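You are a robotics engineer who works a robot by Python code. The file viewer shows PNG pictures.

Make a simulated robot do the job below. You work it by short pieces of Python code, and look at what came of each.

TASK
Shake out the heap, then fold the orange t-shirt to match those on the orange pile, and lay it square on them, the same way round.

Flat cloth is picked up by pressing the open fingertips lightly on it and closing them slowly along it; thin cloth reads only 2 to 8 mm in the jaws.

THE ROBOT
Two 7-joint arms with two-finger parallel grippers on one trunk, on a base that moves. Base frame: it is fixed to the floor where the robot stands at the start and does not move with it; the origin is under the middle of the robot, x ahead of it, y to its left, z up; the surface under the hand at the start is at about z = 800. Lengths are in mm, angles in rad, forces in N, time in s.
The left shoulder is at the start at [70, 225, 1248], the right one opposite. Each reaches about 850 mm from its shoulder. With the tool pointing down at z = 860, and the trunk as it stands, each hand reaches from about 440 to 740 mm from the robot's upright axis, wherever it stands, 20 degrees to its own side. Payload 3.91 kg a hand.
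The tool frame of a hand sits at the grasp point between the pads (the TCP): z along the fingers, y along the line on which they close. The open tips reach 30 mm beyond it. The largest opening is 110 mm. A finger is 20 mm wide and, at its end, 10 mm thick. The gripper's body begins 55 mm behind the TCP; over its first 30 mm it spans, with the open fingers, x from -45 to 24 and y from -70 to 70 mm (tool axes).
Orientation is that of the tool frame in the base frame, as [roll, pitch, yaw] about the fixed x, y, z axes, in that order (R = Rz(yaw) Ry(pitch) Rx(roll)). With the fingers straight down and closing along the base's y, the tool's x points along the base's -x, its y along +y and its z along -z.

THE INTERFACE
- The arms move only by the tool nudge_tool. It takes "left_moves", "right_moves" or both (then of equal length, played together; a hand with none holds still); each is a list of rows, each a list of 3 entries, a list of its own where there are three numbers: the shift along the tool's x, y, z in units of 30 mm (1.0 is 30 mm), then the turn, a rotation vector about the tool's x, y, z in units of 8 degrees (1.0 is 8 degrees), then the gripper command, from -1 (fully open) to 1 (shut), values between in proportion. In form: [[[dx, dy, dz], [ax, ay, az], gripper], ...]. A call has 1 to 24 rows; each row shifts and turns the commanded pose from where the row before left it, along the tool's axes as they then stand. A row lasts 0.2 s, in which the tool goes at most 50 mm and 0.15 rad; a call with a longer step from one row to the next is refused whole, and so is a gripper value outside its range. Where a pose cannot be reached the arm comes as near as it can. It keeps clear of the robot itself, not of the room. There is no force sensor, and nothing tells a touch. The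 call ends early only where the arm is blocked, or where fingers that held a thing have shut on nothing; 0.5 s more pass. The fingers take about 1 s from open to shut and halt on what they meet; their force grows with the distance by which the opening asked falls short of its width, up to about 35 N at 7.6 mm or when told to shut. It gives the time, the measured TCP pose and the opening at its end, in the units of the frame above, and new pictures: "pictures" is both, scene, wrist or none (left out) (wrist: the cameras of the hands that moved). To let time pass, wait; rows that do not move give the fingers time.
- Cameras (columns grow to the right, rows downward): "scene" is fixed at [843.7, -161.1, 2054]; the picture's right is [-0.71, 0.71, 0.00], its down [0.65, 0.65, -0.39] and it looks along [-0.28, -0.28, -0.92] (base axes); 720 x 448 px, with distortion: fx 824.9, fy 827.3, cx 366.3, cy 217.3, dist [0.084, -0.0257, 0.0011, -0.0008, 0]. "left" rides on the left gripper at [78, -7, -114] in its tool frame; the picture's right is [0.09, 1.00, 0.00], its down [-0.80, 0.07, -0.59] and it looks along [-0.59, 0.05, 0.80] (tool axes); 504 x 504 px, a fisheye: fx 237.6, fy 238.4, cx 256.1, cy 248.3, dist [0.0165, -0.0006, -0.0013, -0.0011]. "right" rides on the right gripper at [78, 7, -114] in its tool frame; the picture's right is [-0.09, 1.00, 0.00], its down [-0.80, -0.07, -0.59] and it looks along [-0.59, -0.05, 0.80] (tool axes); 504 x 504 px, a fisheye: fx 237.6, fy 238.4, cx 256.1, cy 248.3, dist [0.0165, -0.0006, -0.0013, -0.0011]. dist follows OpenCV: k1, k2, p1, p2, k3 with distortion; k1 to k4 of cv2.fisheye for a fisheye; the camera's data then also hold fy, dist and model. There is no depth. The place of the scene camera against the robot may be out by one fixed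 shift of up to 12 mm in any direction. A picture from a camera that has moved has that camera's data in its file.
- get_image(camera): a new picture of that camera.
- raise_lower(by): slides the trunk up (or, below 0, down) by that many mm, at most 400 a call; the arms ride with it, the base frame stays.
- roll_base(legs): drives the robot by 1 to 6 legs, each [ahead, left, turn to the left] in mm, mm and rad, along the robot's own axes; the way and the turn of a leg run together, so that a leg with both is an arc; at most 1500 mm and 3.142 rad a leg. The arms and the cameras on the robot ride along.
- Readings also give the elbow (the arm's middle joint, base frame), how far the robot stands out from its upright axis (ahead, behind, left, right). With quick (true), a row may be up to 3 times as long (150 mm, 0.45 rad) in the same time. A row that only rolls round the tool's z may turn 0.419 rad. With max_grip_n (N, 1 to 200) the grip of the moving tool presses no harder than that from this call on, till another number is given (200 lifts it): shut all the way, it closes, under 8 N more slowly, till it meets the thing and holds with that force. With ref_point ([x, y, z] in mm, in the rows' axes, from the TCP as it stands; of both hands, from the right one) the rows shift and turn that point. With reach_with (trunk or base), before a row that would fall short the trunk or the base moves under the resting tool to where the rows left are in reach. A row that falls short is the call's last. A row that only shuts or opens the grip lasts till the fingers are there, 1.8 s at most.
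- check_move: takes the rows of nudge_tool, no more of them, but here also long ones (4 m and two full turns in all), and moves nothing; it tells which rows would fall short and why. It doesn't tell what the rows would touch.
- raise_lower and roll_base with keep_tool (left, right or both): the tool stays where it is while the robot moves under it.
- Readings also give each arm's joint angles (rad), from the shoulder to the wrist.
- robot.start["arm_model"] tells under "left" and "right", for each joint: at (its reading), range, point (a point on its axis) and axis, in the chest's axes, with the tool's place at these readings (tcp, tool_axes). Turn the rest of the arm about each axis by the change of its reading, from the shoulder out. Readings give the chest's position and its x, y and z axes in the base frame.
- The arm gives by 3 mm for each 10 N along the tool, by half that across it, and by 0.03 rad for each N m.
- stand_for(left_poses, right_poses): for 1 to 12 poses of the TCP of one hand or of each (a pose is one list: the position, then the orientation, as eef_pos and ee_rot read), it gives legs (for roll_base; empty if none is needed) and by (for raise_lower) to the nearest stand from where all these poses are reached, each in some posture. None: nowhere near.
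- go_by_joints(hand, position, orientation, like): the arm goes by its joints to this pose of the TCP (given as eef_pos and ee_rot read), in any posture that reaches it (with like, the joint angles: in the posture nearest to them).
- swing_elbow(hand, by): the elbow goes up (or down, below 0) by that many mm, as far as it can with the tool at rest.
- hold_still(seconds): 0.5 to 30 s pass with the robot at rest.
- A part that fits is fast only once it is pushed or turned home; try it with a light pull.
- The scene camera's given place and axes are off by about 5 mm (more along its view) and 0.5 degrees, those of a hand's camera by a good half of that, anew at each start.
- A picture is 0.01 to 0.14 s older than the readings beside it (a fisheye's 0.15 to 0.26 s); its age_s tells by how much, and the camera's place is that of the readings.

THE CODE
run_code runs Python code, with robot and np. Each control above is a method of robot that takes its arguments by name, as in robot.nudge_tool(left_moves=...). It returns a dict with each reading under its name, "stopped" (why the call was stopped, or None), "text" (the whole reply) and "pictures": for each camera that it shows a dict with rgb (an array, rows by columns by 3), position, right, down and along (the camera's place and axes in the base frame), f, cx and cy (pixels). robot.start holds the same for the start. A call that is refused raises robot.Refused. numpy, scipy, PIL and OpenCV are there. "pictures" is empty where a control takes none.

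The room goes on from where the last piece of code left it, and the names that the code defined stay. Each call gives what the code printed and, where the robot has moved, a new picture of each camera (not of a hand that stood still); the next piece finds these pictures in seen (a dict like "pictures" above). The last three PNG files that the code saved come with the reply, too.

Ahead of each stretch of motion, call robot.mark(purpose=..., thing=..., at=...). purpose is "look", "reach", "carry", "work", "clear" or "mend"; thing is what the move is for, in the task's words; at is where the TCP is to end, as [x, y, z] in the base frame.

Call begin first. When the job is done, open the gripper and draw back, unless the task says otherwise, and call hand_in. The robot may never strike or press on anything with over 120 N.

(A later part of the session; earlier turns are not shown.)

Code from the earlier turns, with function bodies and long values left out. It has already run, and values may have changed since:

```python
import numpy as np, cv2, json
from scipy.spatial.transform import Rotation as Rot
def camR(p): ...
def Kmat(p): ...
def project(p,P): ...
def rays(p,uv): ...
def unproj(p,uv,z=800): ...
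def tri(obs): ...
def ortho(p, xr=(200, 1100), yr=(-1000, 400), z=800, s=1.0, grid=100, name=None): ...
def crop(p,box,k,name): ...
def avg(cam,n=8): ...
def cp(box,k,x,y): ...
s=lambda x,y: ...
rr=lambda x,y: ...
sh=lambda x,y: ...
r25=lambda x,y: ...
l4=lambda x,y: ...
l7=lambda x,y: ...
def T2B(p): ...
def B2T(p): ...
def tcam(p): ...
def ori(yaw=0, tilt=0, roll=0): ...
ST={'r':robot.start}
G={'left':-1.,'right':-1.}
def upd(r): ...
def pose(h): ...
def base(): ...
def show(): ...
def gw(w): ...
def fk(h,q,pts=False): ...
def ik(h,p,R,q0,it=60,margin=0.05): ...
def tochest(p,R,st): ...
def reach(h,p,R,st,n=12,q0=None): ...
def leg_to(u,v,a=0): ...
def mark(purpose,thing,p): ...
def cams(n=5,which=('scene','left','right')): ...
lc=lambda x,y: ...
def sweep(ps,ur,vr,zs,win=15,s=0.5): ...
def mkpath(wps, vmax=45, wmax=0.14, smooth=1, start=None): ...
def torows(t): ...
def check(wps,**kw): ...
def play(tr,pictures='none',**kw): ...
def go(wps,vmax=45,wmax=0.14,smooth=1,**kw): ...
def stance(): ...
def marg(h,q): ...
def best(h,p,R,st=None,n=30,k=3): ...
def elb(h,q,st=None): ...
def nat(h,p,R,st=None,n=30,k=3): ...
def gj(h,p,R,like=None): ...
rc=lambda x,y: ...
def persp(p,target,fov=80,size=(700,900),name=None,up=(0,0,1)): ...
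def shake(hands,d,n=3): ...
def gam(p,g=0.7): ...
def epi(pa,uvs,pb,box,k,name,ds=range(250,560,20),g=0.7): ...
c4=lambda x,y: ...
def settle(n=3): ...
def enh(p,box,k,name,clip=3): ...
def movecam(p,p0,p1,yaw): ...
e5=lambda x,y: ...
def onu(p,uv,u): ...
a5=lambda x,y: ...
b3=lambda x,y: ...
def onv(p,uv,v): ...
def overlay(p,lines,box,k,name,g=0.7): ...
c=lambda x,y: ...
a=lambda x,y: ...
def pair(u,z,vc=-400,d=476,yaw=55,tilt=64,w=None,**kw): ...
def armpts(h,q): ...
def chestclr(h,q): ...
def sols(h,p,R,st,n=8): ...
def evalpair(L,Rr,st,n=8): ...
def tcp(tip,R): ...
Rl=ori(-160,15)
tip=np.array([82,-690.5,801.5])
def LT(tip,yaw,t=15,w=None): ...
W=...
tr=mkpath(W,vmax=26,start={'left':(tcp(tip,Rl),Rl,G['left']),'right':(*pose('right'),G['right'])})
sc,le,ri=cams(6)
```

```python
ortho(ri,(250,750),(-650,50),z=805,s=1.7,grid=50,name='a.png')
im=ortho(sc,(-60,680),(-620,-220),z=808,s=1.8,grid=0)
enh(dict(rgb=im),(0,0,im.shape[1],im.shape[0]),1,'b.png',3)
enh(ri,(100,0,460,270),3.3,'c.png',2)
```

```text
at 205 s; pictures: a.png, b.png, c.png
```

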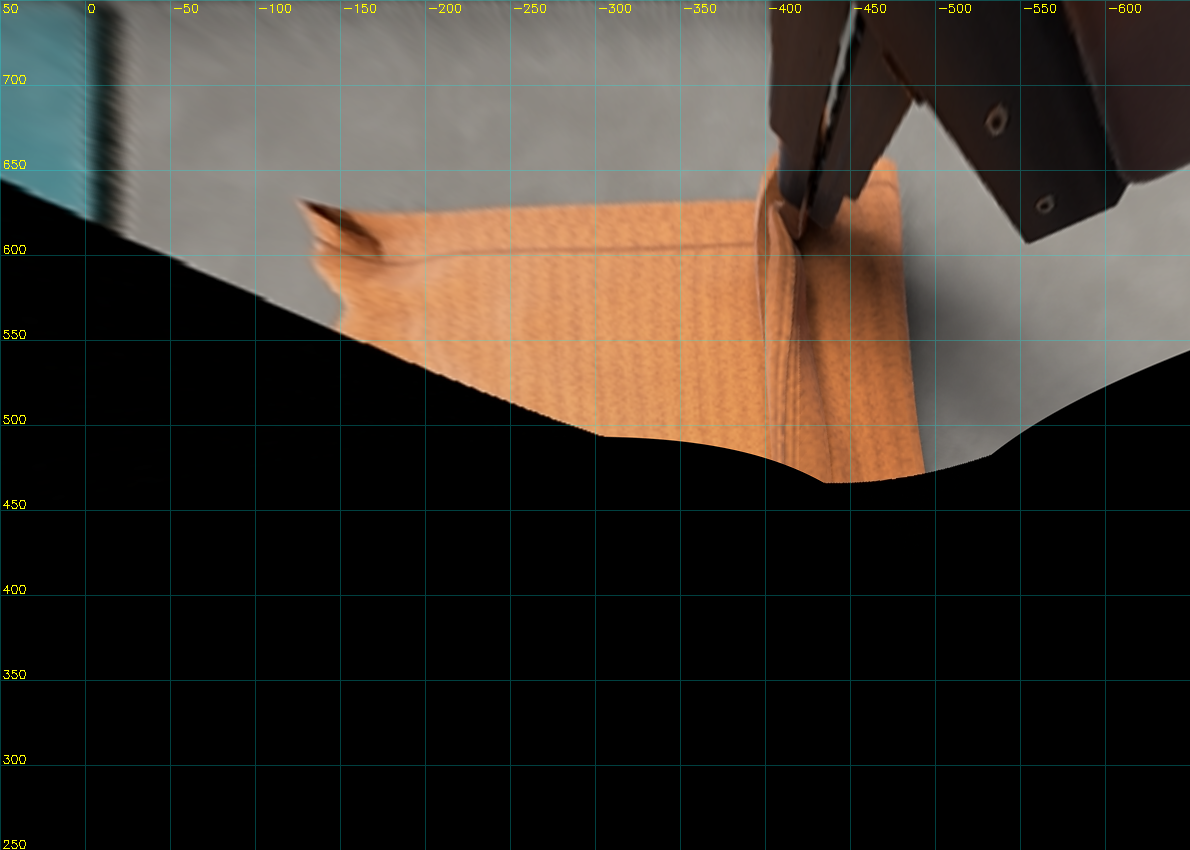

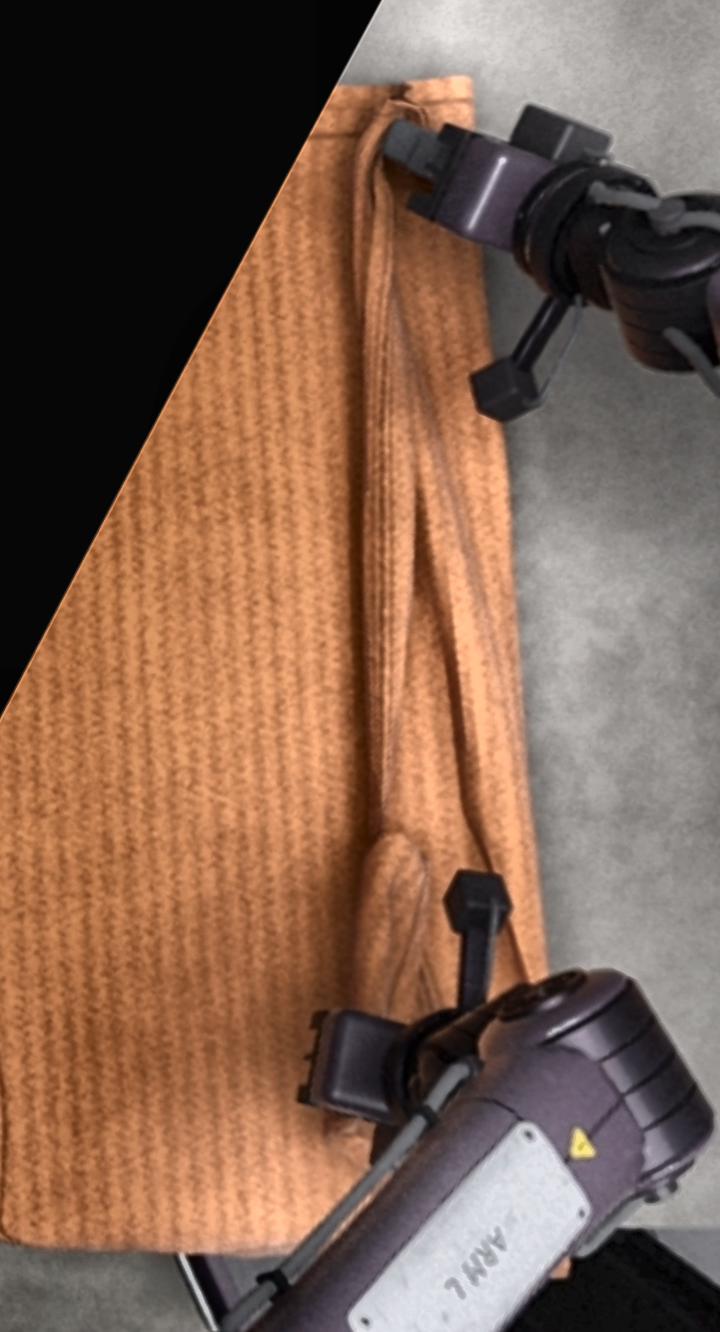

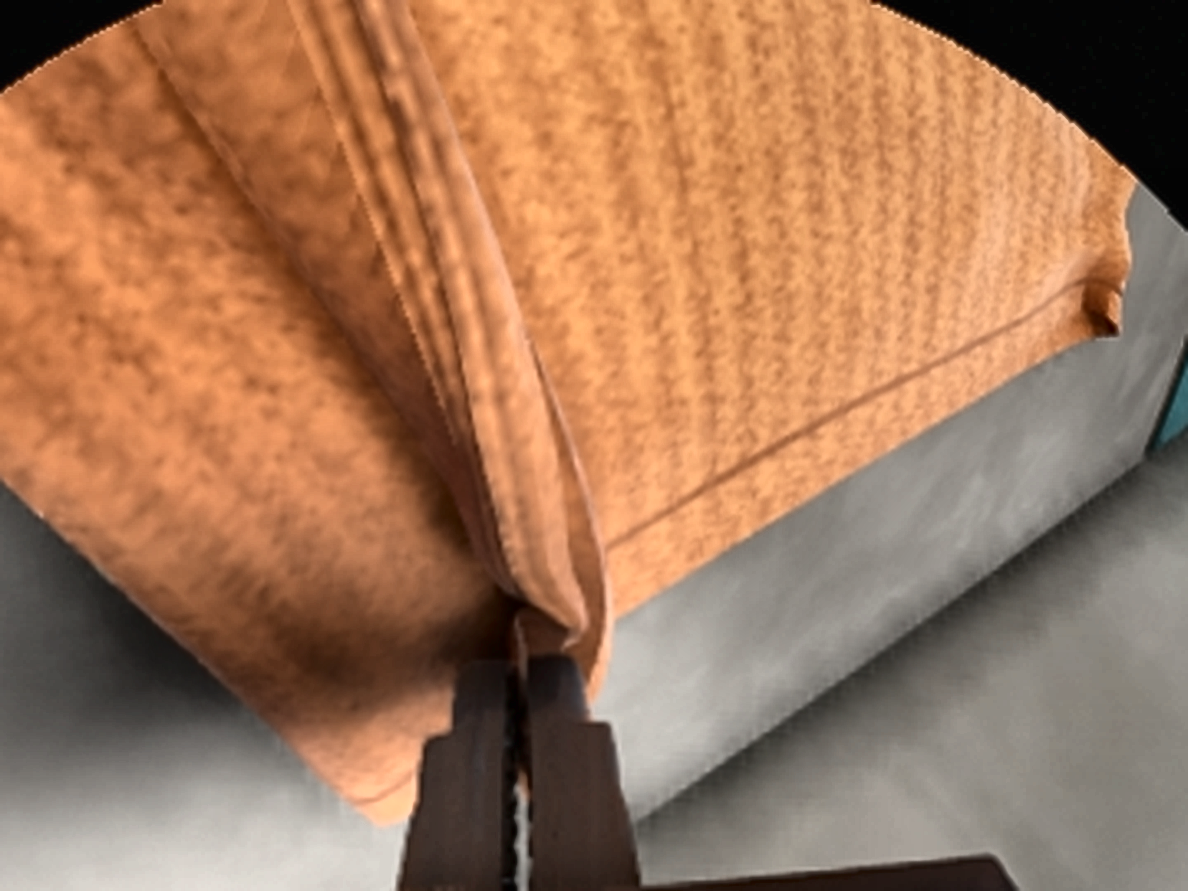

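```python
W=[dict(left=LT([87,-440,880],-190),right=([589,-490,888],ori(40,36,55))),
   dict(left=LT([86,-480,905],-184),right=([587,-545,895],ori(40,35,55))),
   dict(left=LT([86,-500,912],-182),right=([585,-580,878],ori(40,35,55)))]
mark('mend','fold the right side of the t-shirt',W[-1]['right'][0])
go(W,vmax=26);show()
sc,le,ri=cams(6)
ortho(sc,(-100,700),(-750,-150),z=808,s=1.5,grid=50,name='a.png')
ortho(ri,(350,750),(-650,-50),z=805,s=1.7,grid=50,name='b.png');
```

```text
left 8 rows; err [ 0.1 -0.4  0.2] 0.008 w 3.4
right 8 rows; err [ 0.7 -0.5  0. ] 0.01 w 2.7
left [  93.9 -500.6  941.2] z [-0.26  0.01 -0.97] y [-0.04 -1.    0.01] w 3.4 q [ 1.78  0.35 -2.03  2.14 -1.21  0.21 -0.31] elb [  59. -262. 1322.]
right [ 585.7 -580.5  878. ] z [ 0.44  0.38 -0.82] y [0.14 0.87 0.48] w 2.7 q [ 1.17  0.61 -1.46  1.12 -0.67 -0.29  2.54] elb [ 306. -909. 1171.]
base [-129.4 -691.2   24.9] chest z 1269.4 clock 207.8 stopped None
at 209 s; pictures: scene, right, left, a.png, b.png
```

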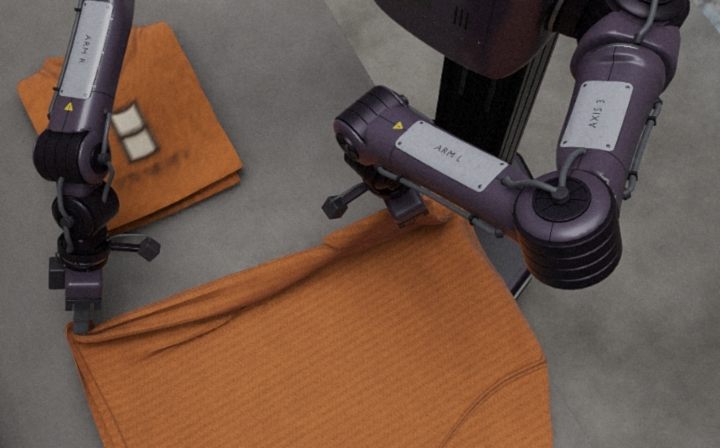

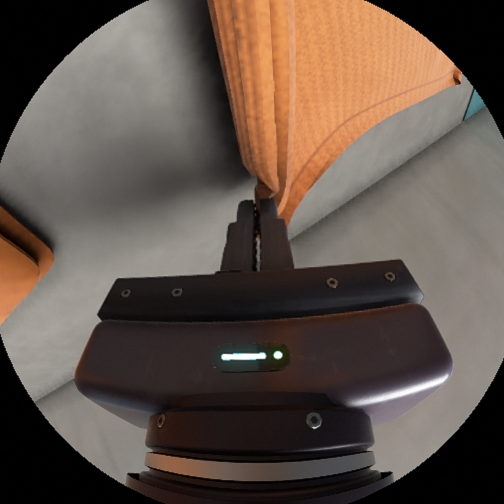

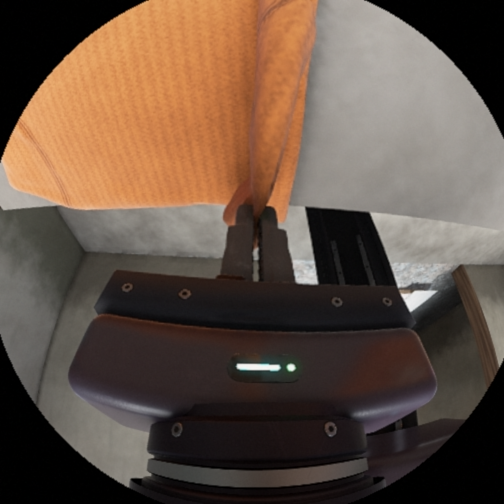

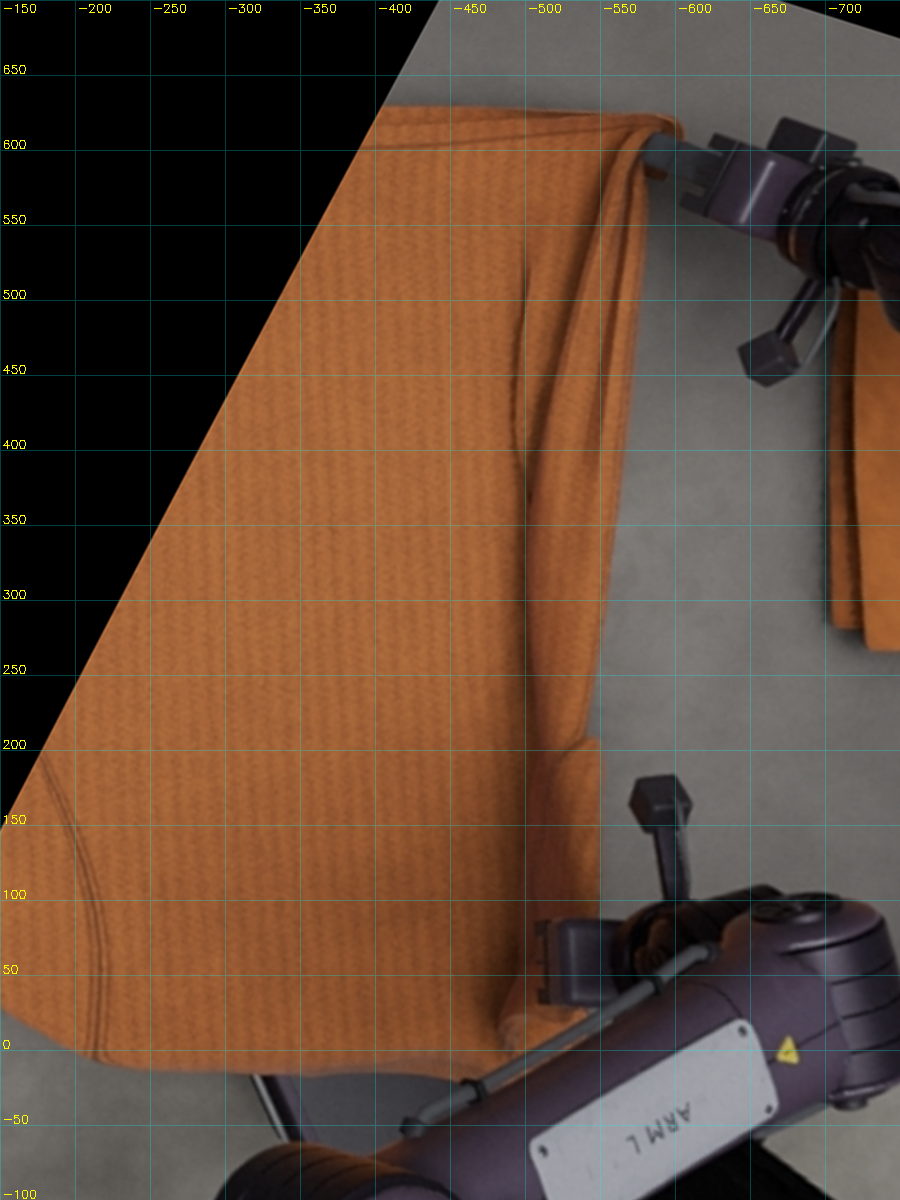

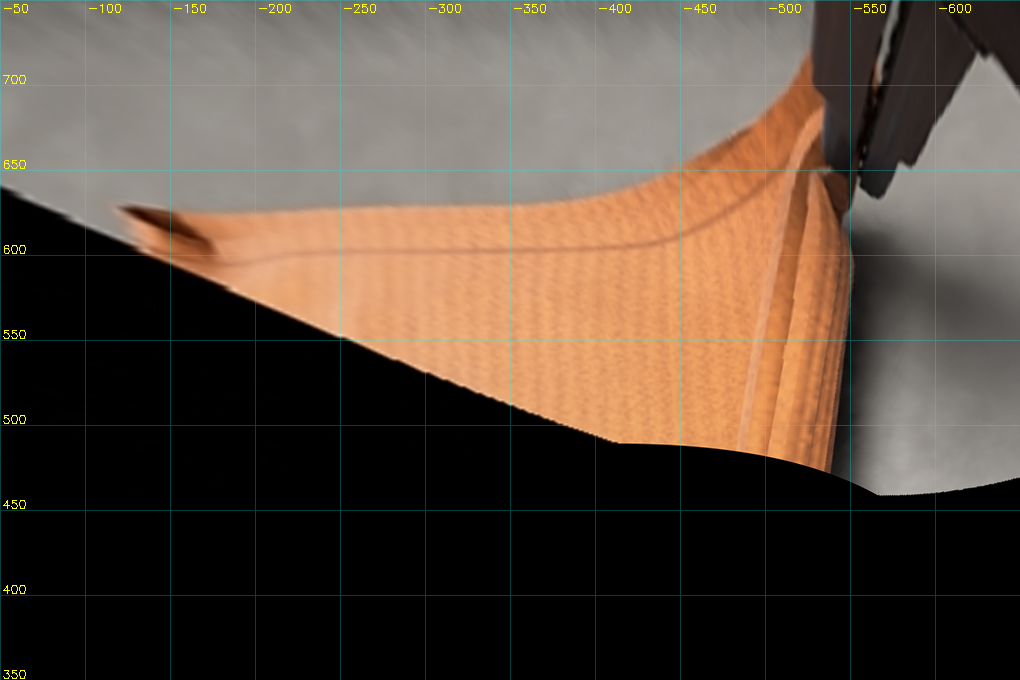

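```python
W=[dict(left=LT([86,-465,895],-186),right=([584,-552,878],ori(36,33,58))),
   dict(left=LT([87,-425,858],-192),right=([583,-528,864],ori(32,32,60))),
   dict(left=LT([87,-408,826],-196),right=([583,-515,848],ori(30,32,60)))]
r=check(W)
if 'fall short' not in r['text']:
    mark('work','fold the right side of the t-shirt',W[-1]['right'][0])
    go(W,vmax=22);show()
    sc,le,ri=cams(6)
    ortho(sc,(-100,700),(-750,-150),z=808,s=1.5,grid=50,name='a.png')
    ortho(ri,(350,750),(-650,-50),z=805,s=1.7,grid=50,name='b.png');
```

```text
3 rows: every row is in reach
left 7 rows; err [-0.9  0.3 -0.2] 0.009 w 3.4
right 7 rows; err [0.  0.2 0.3] 0.007 w 2.7
left [  93.6 -409.9  854.8] z [-0.25  0.07 -0.97] y [-0.27 -0.96 -0.01] w 3.4 q [ 1.66  0.46 -2.25  1.98 -1.14  0.   -0.83] elb [  38. -233. 1281.]
right [ 583.  -514.8  848.3] z [ 0.46  0.26 -0.85] y [0.39 0.8  0.45] w 2.7 q [ 1.11  0.29 -1.31  0.77 -0.71 -0.47  2.64] elb [ 293. -817. 1144.]
base [-129.4 -691.2   24.9] chest z 1270.4 clock 210.8 stopped None
at 211 s; pictures: scene, right, left, a.png, b.png
```

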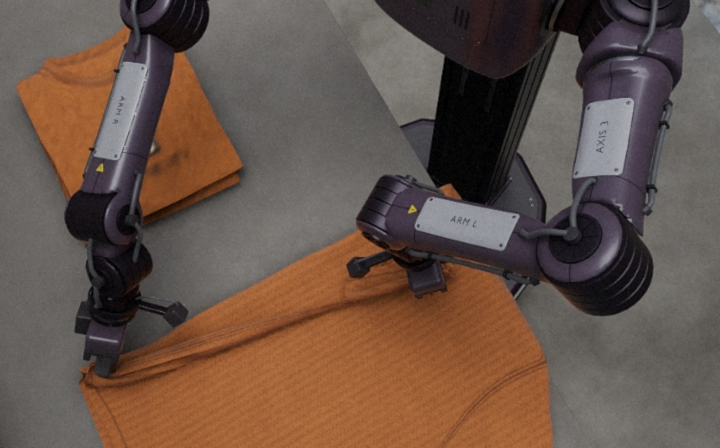

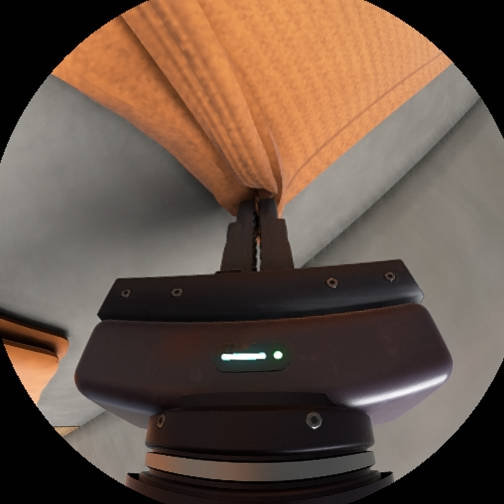

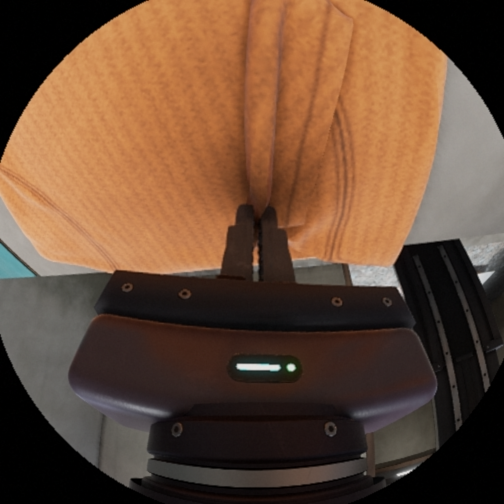

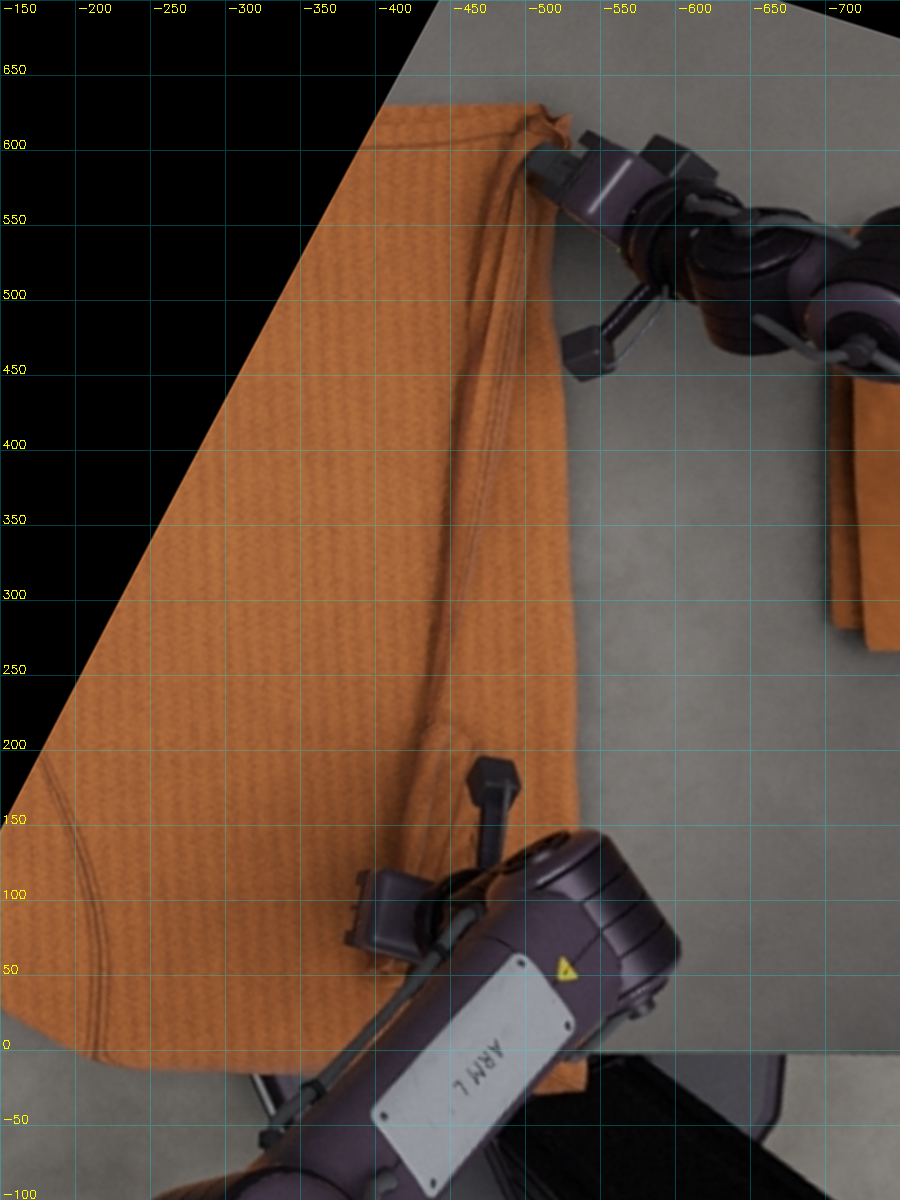

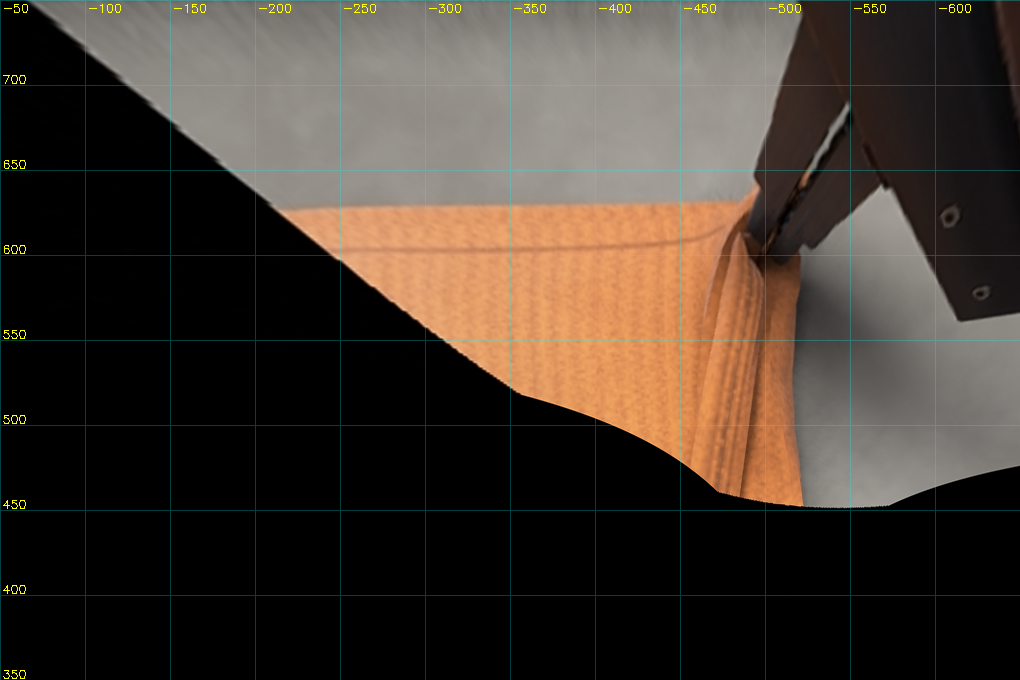

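```python
Rr=ori(30,32,60)
W=[dict(left=LT([87,-404,820],-196),right=([583,-503,847],Rr)),
   dict(left=(None,None,30),right=(None,None,24)),
   dict(left=LT([87,-395,826],-196,w=30),right=([583,-460,846],ori(33,34,58),24),v=15),
   dict(left=LT([90,-385,860],-196,w=40),right=([581,-425,850],ori(36,37,55),24),v=15),
   dict(left=LT([130,-380,950],-196,w=46),right=([540,-420,950],ori(30,35,20),40))]
r=check(W)
if 'fall short' not in r['text']:
    mark('clear','right side of the t-shirt',W[-1]['right'][0])
    go(W,smooth=0);show()
    sc,le,ri=cams(6)
    ortho(sc,(-100,700),(-750,-150),z=808,s=1.5,grid=50,name='a.png')
    ortho(ri,(250,750),(-700,-50),z=805,s=1.7,grid=50,name='b.png')
    ortho(le,(-100,400),(-700,-50),z=805,s=1.7,grid=50,name='c.png')
```

```text
10 rows: every row is in reach
left 12 rows; err [-0.4 -0.3  0.4] 0.004 w 45.6
right 12 rows; err [-0.  -0.6 -0.1] 0.002 w 39.5
left [ 137.  -382.4  979.4] z [-0.25  0.07 -0.97] y [-0.28 -0.96  0.  ] w 45.6 q [ 1.97  0.54 -2.15  2.02 -1.3   0.32 -0.91] elb [   6. -227. 1364.]
right [ 540.  -420.6  949.9] z [ 0.5   0.29 -0.82] y [-0.23  0.95  0.19] w 39.5 q [ 1.33  0.16 -1.47  0.89 -0.89 -0.52  2.3 ] elb [ 301. -771. 1202.]
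base [-129.4 -691.2   24.9] chest z 1269.9 clock 215.1 stopped None
at 215 s; pictures: scene, right, left, a.png, b.png, c.png
```

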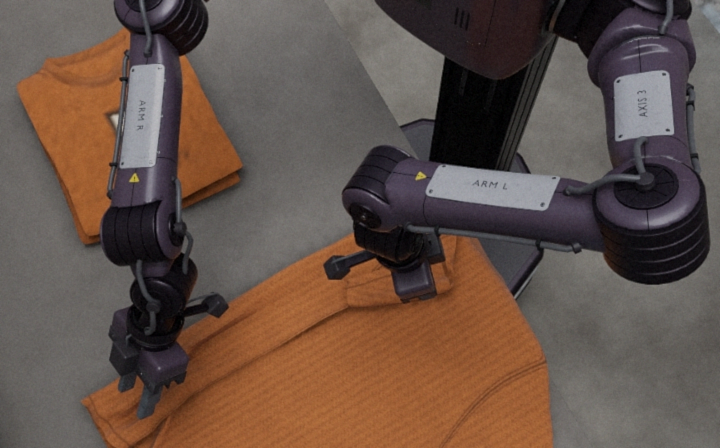

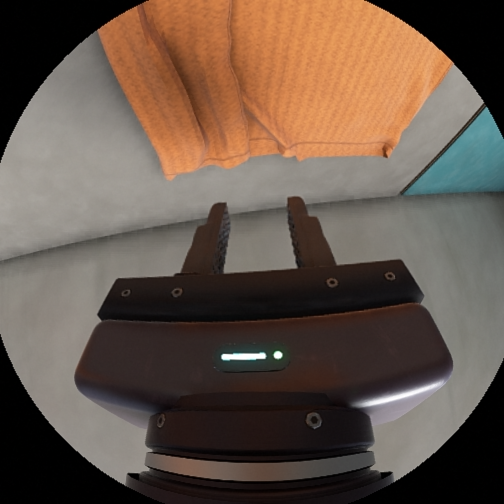

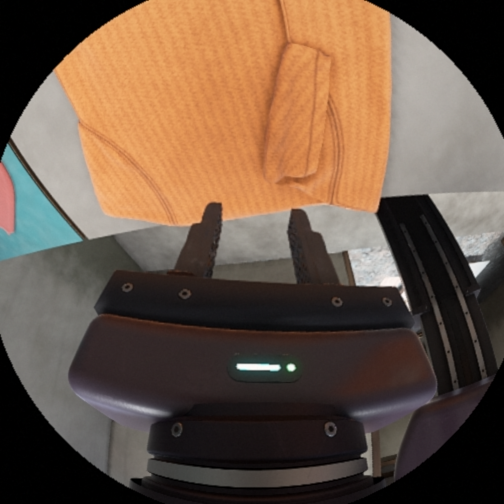

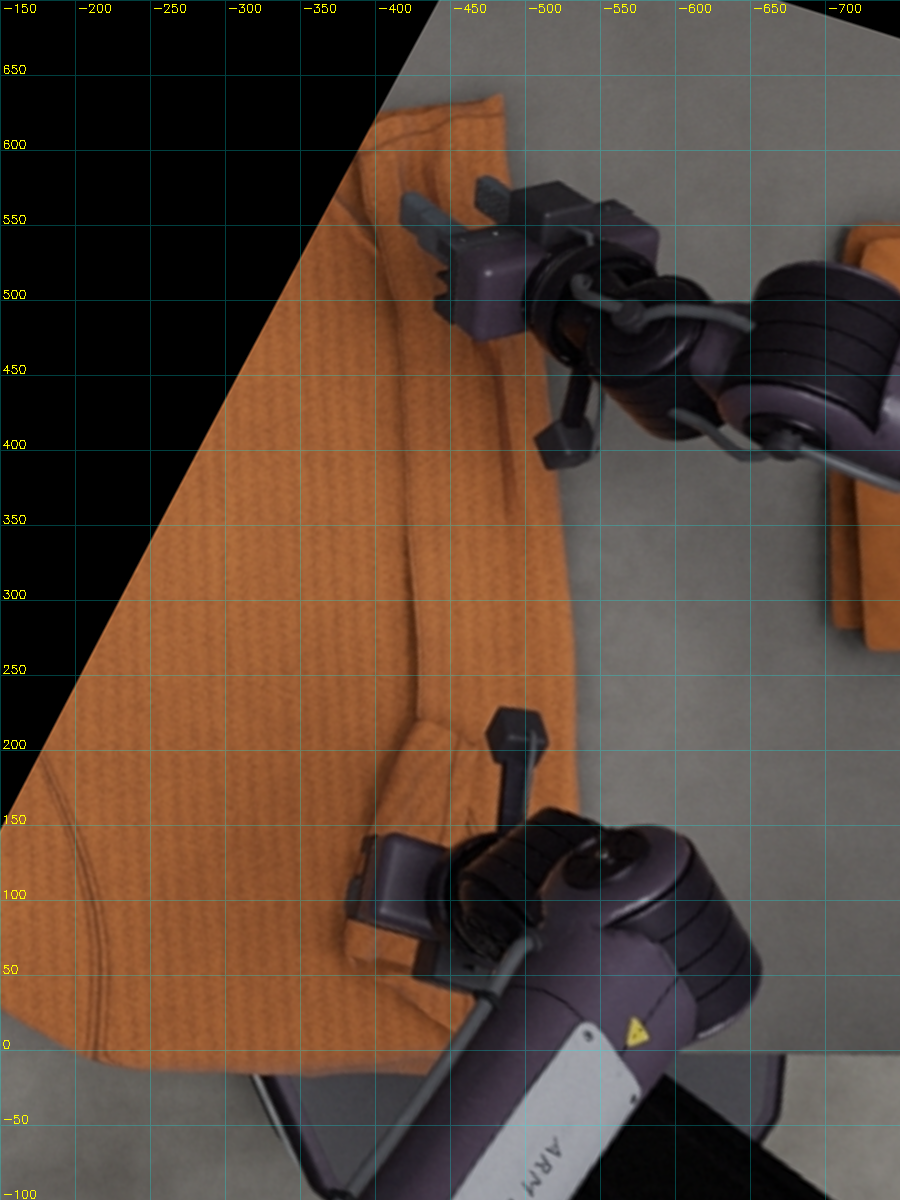

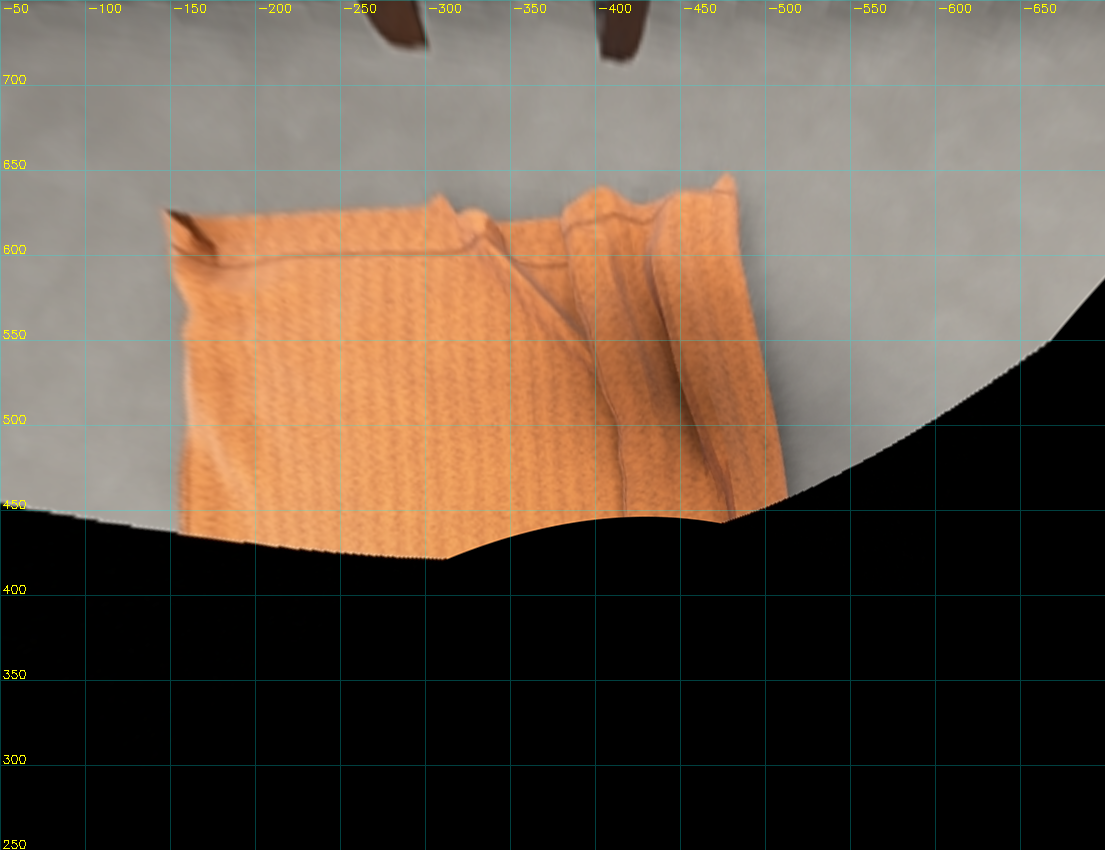

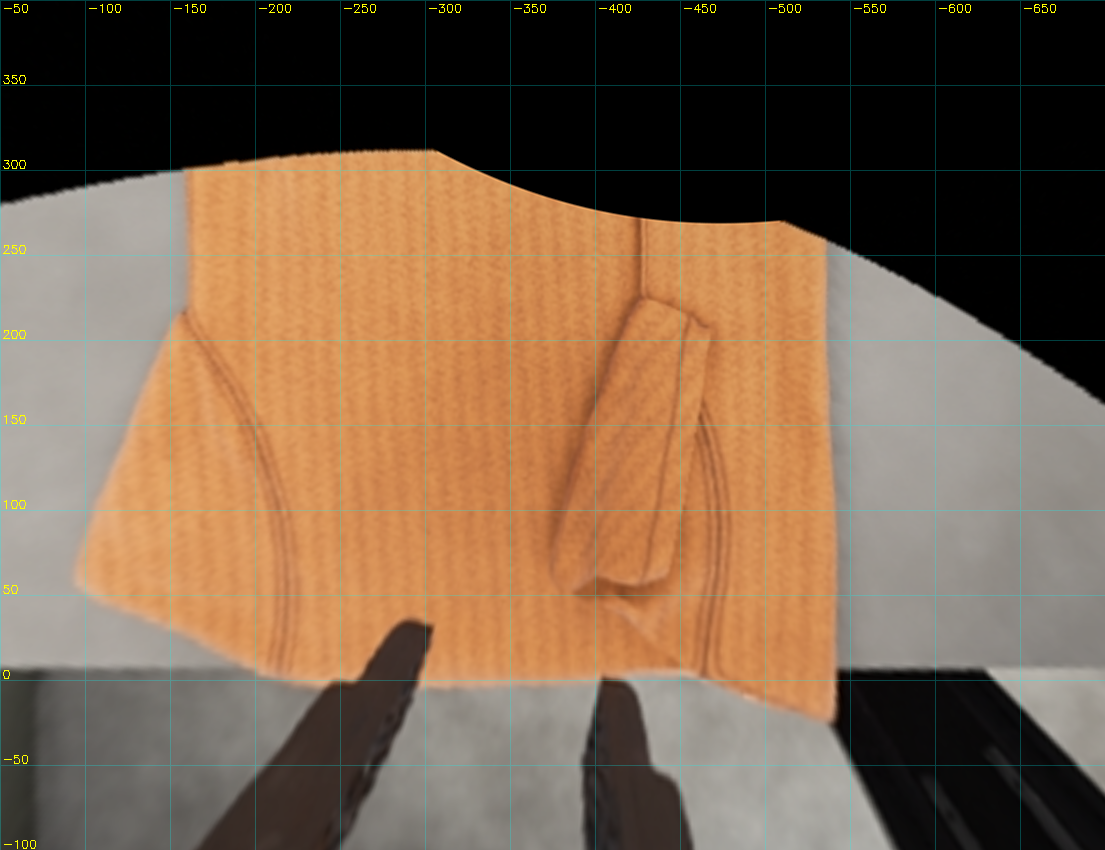

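```python
sc,ri=cams(15,('scene','right'))
enh(ri,(90,0,420,200),4,'a.png',2)
enh(sc,(70,350,190,448),8,'b.png',3)
```

```text
at 215 s; pictures: a.png, b.png
```

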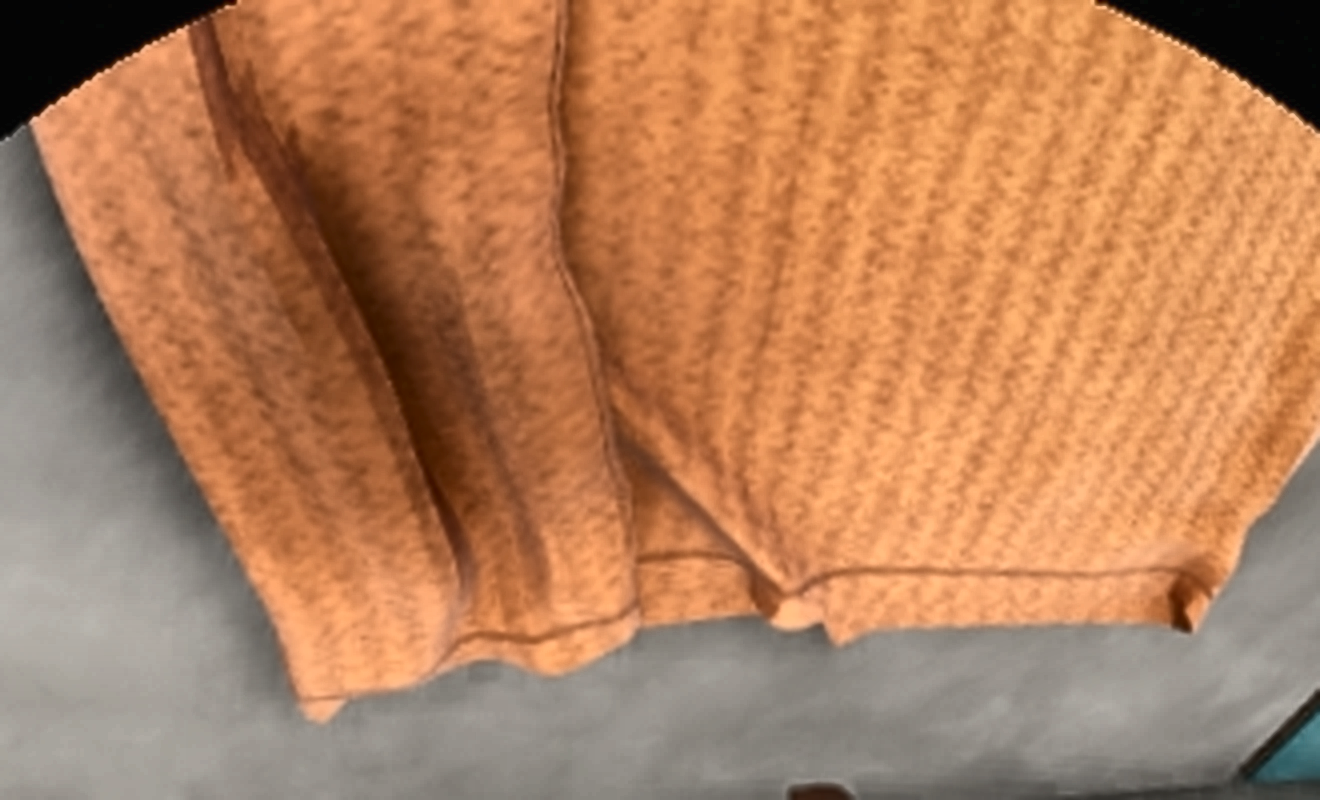

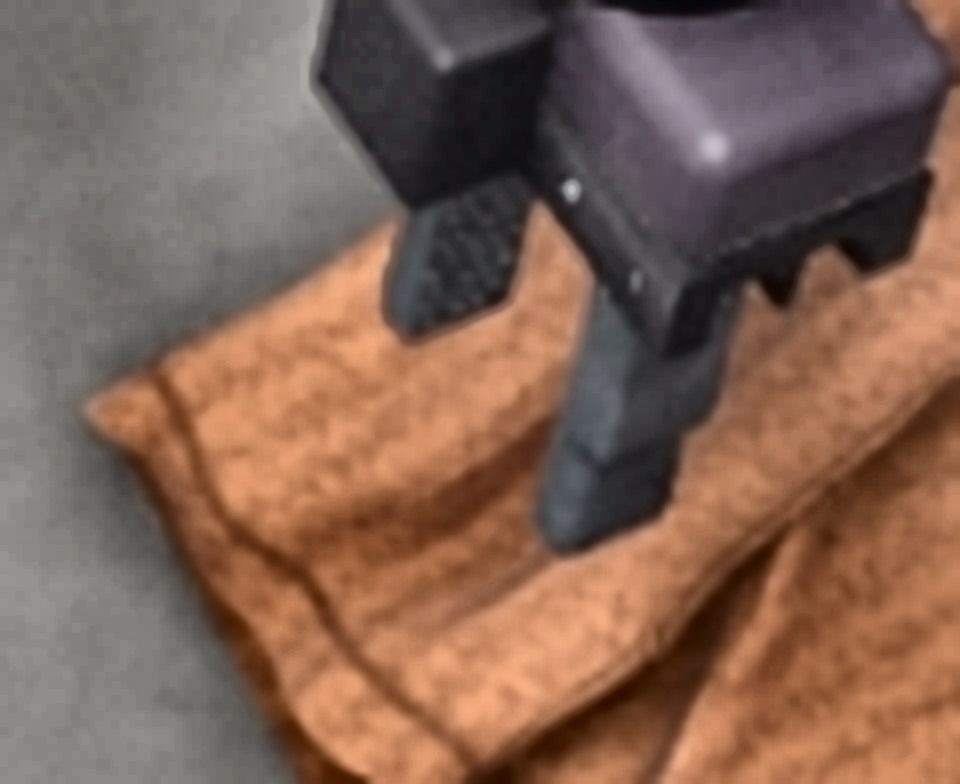

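```python
a=lambda x,y:cp((90,0),4,x,y);b=lambda x,y:cp((70,350),8,x,y)
for nm,x,y in [('stitch at seam',a(636,610),b(478,762)),('stitch at fold',a(300,698),b(152,372)),('valley',a(470,638),b(300,572)),('ridge start',a(612,372),b(795,520)),('fold corner',a(322,724),b(85,408)),('stitch top',a(425,680),b(222,525))]:
    print(nm,tri([(ri,x),(sc,y)]))
print(unproj(ri,[a(636,555),a(750,612),a(1190,632),a(1000,570)],804))
```

```text
stitch at seam (array([ 594.5 , -387.48,  824.12]), [1.2, 1.2])
stitch at fold (array([ 622.76, -481.04,  816.77]), [0.6, 0.6])
valley (array([ 610.8 , -433.21,  815.47]), [2.1, 2.1])
ridge start (array([ 528.79, -401.21,  814.2 ]), [1.1, 1.1])
fold corner (array([ 634.79, -478.12,  818.38]), [2.4, 2.4])
stitch top (array([ 619.53, -446.45,  820.78]), [1.8, 1.8])
[[ 593.71 -383.82  804.  ]
 [ 619.54 -343.9   804.  ]
 [ 627.58 -146.42  804.  ]
 [ 600.54 -259.19  804.  ]]
at 215 s; pictures: none, as the robot has not moved
```

```python
mark('mend','hem corner of the t-shirt',[582,-392,835])
r=upd(robot.roll_base(legs=[leg_to(-135,-395,22)],keep_tool='right'));show()
def side(R,deg): return Rot.from_euler('x',deg,degrees=True).as_matrix()@R
Rr=side(ori(0,28),5);print(Rr[:,2],Rr[:,1])
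tip=np.array([597,-392,808.3])
W=[dict(right=(tcp(tip,Rr)+[-10,0,45],Rr,40)),dict(right=(tcp(tip,Rr),Rr,40))]
check(W+[dict(right=(tcp([600,-480,880],Rr),Rr)),dict(right=(tcp([600,-570,850],Rr),Rr)),dict(right=(tcp([600,-450,815],Rr),side(ori(0,28),-10)))])
```

```text
left [ 149.2 -103.3  979.2] z [-0.24  0.08 -0.97] y [-0.32 -0.95  0.  ] w 45.6 q [ 1.97  0.53 -2.15  2.02 -1.3   0.32 -0.91] elb [  26.   58. 1363.]
right [ 541.  -423.   949.8] z [ 0.5   0.29 -0.82] y [-0.23  0.95  0.2 ] w 39.5 q [ 1.25  1.02 -1.47  1.63 -0.81 -0.4   2.2 ] elb [ 259. -746. 1217.]
base [-131.8 -397.5   21.8] chest z 1269.5 clock 221.5 stopped None
[ 0.47  0.08 -0.88] [0.   1.   0.09]
6 rows: every row is in reach
at 221 s; pictures: scene, left
```

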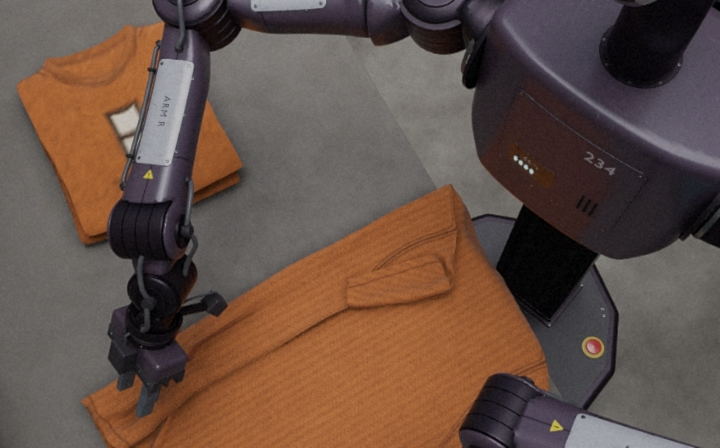

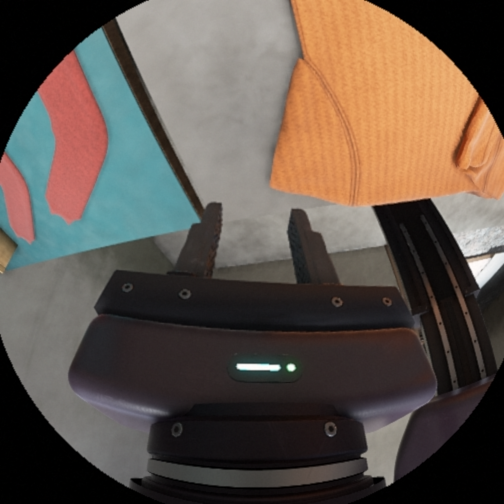

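```python
ri_prev=cams(10,('right',))[0]
go([dict(right=(tcp(tip,Rr)+[-6,0,38],Rr,40))],vmax=35)
ri=cams(10,('right',))[0]
enh(ri,(110,60,400,280),4,'a.png',2)
enh(ri_prev,(90,0,420,200),4,'b.png',2)
```

```text
right 3 rows; err [ 1.2  1.8 -0.2] 0.006 w 39.5
at 223 s; pictures: scene, right, a.png, b.png
```

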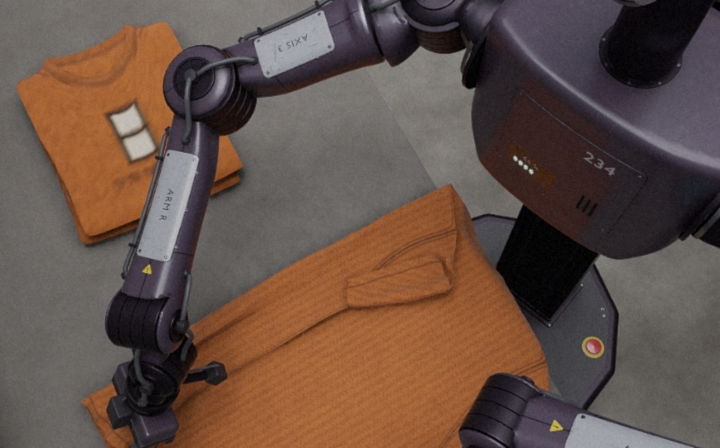

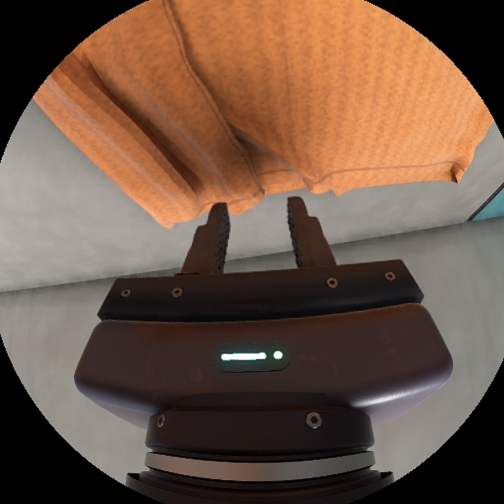

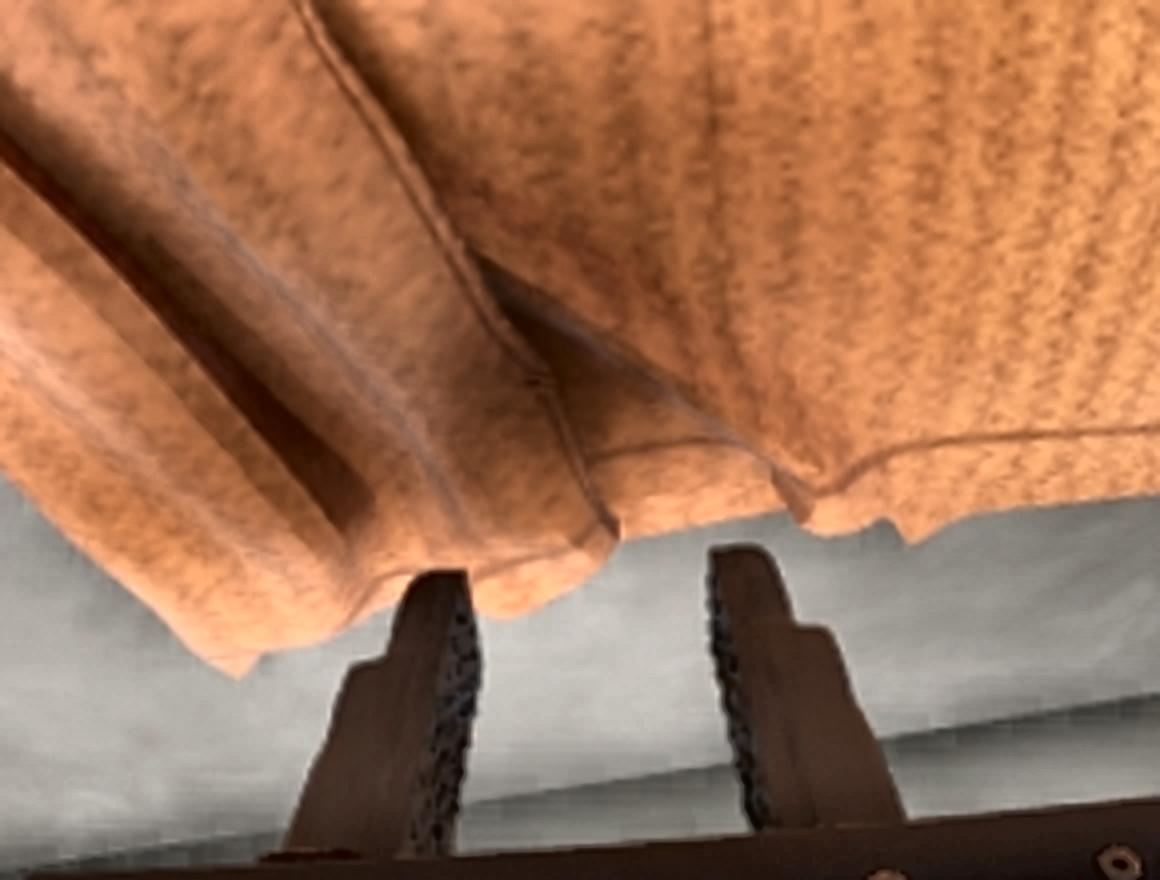

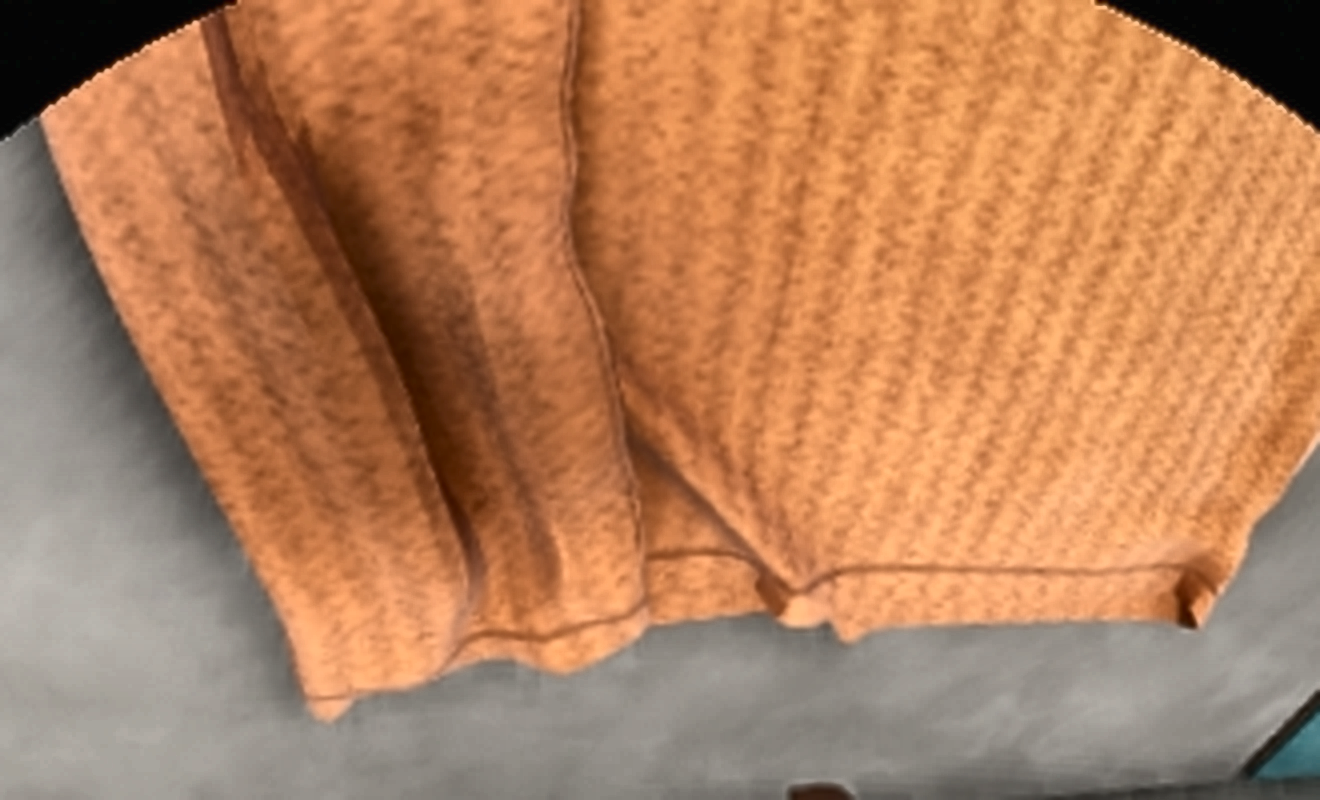

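```python
a=lambda x,y:cp((110,60),4,x,y);b=lambda x,y:cp((90,0),4,x,y)
for nm,x,y in [('stitch at seam',a(612,525),b(645,605)),('ridge start',a(470,255),b(622,385)),('ridge hem',a(815,490),b(803,590)),('hem bump',a(912,543),b(850,643)),('fold corner',a(240,678),b(333,722)),('flap hem',a(500,618),b(558,676))]:
    print(nm,tri([(ri,x),(ri_prev,y)]))
```

```text
stitch at seam (array([ 612.44, -381.21,  807.78]), [0.9, 0.9])
ridge start (array([ 535.51, -398.83,  813.24]), [2.1, 2.1])
ridge hem (array([ 592.03, -343.22,  823.79]), [0.4, 0.4])
hem bump (array([ 628.36, -311.8 ,  812.14]), [0.2, 0.2])
fold corner (array([ 643.82, -475.43,  810.26]), [0.3, 0.3])
flap hem (array([ 629.6 , -407.84,  816.12]), [0.1, 0.1])
at 223 s; pictures: none, as the robot has not moved
```

```python
tip=np.array([599,-393,808.3])
go([dict(right=(tcp(tip,Rr)+[0,0,12],Rr,40),v=20),dict(right=(tcp(tip,Rr),Rr,40),v=6)],smooth=0)
go([dict(right=(None,None,0),n=2)],smooth=0)
ri=cams(3,('right',))[0];enh(ri,(110,60,400,280),3,'a.png',2)
if ST['r']['right_grip_width']>1.5:
    tr=mkpath([dict(right=(tcp([600,-410,840],Rr),Rr)),dict(right=(tcp([600,-455,870],Rr),Rr))],vmax=22,start={'right':(tcp(tip,Rr),Rr,1.)})
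    play(tr)
```

```text
right 4 rows; err [-0.2  0.2  2.4] 0.006 w 39.5
right 2 rows; err [ 0.2  0.1 -1.2] 0.006 w 3.4
right 5 rows; err [-1.4  0.1  0. ] 0.009 w 3.4
at 228 s; pictures: scene, right, a.png
```

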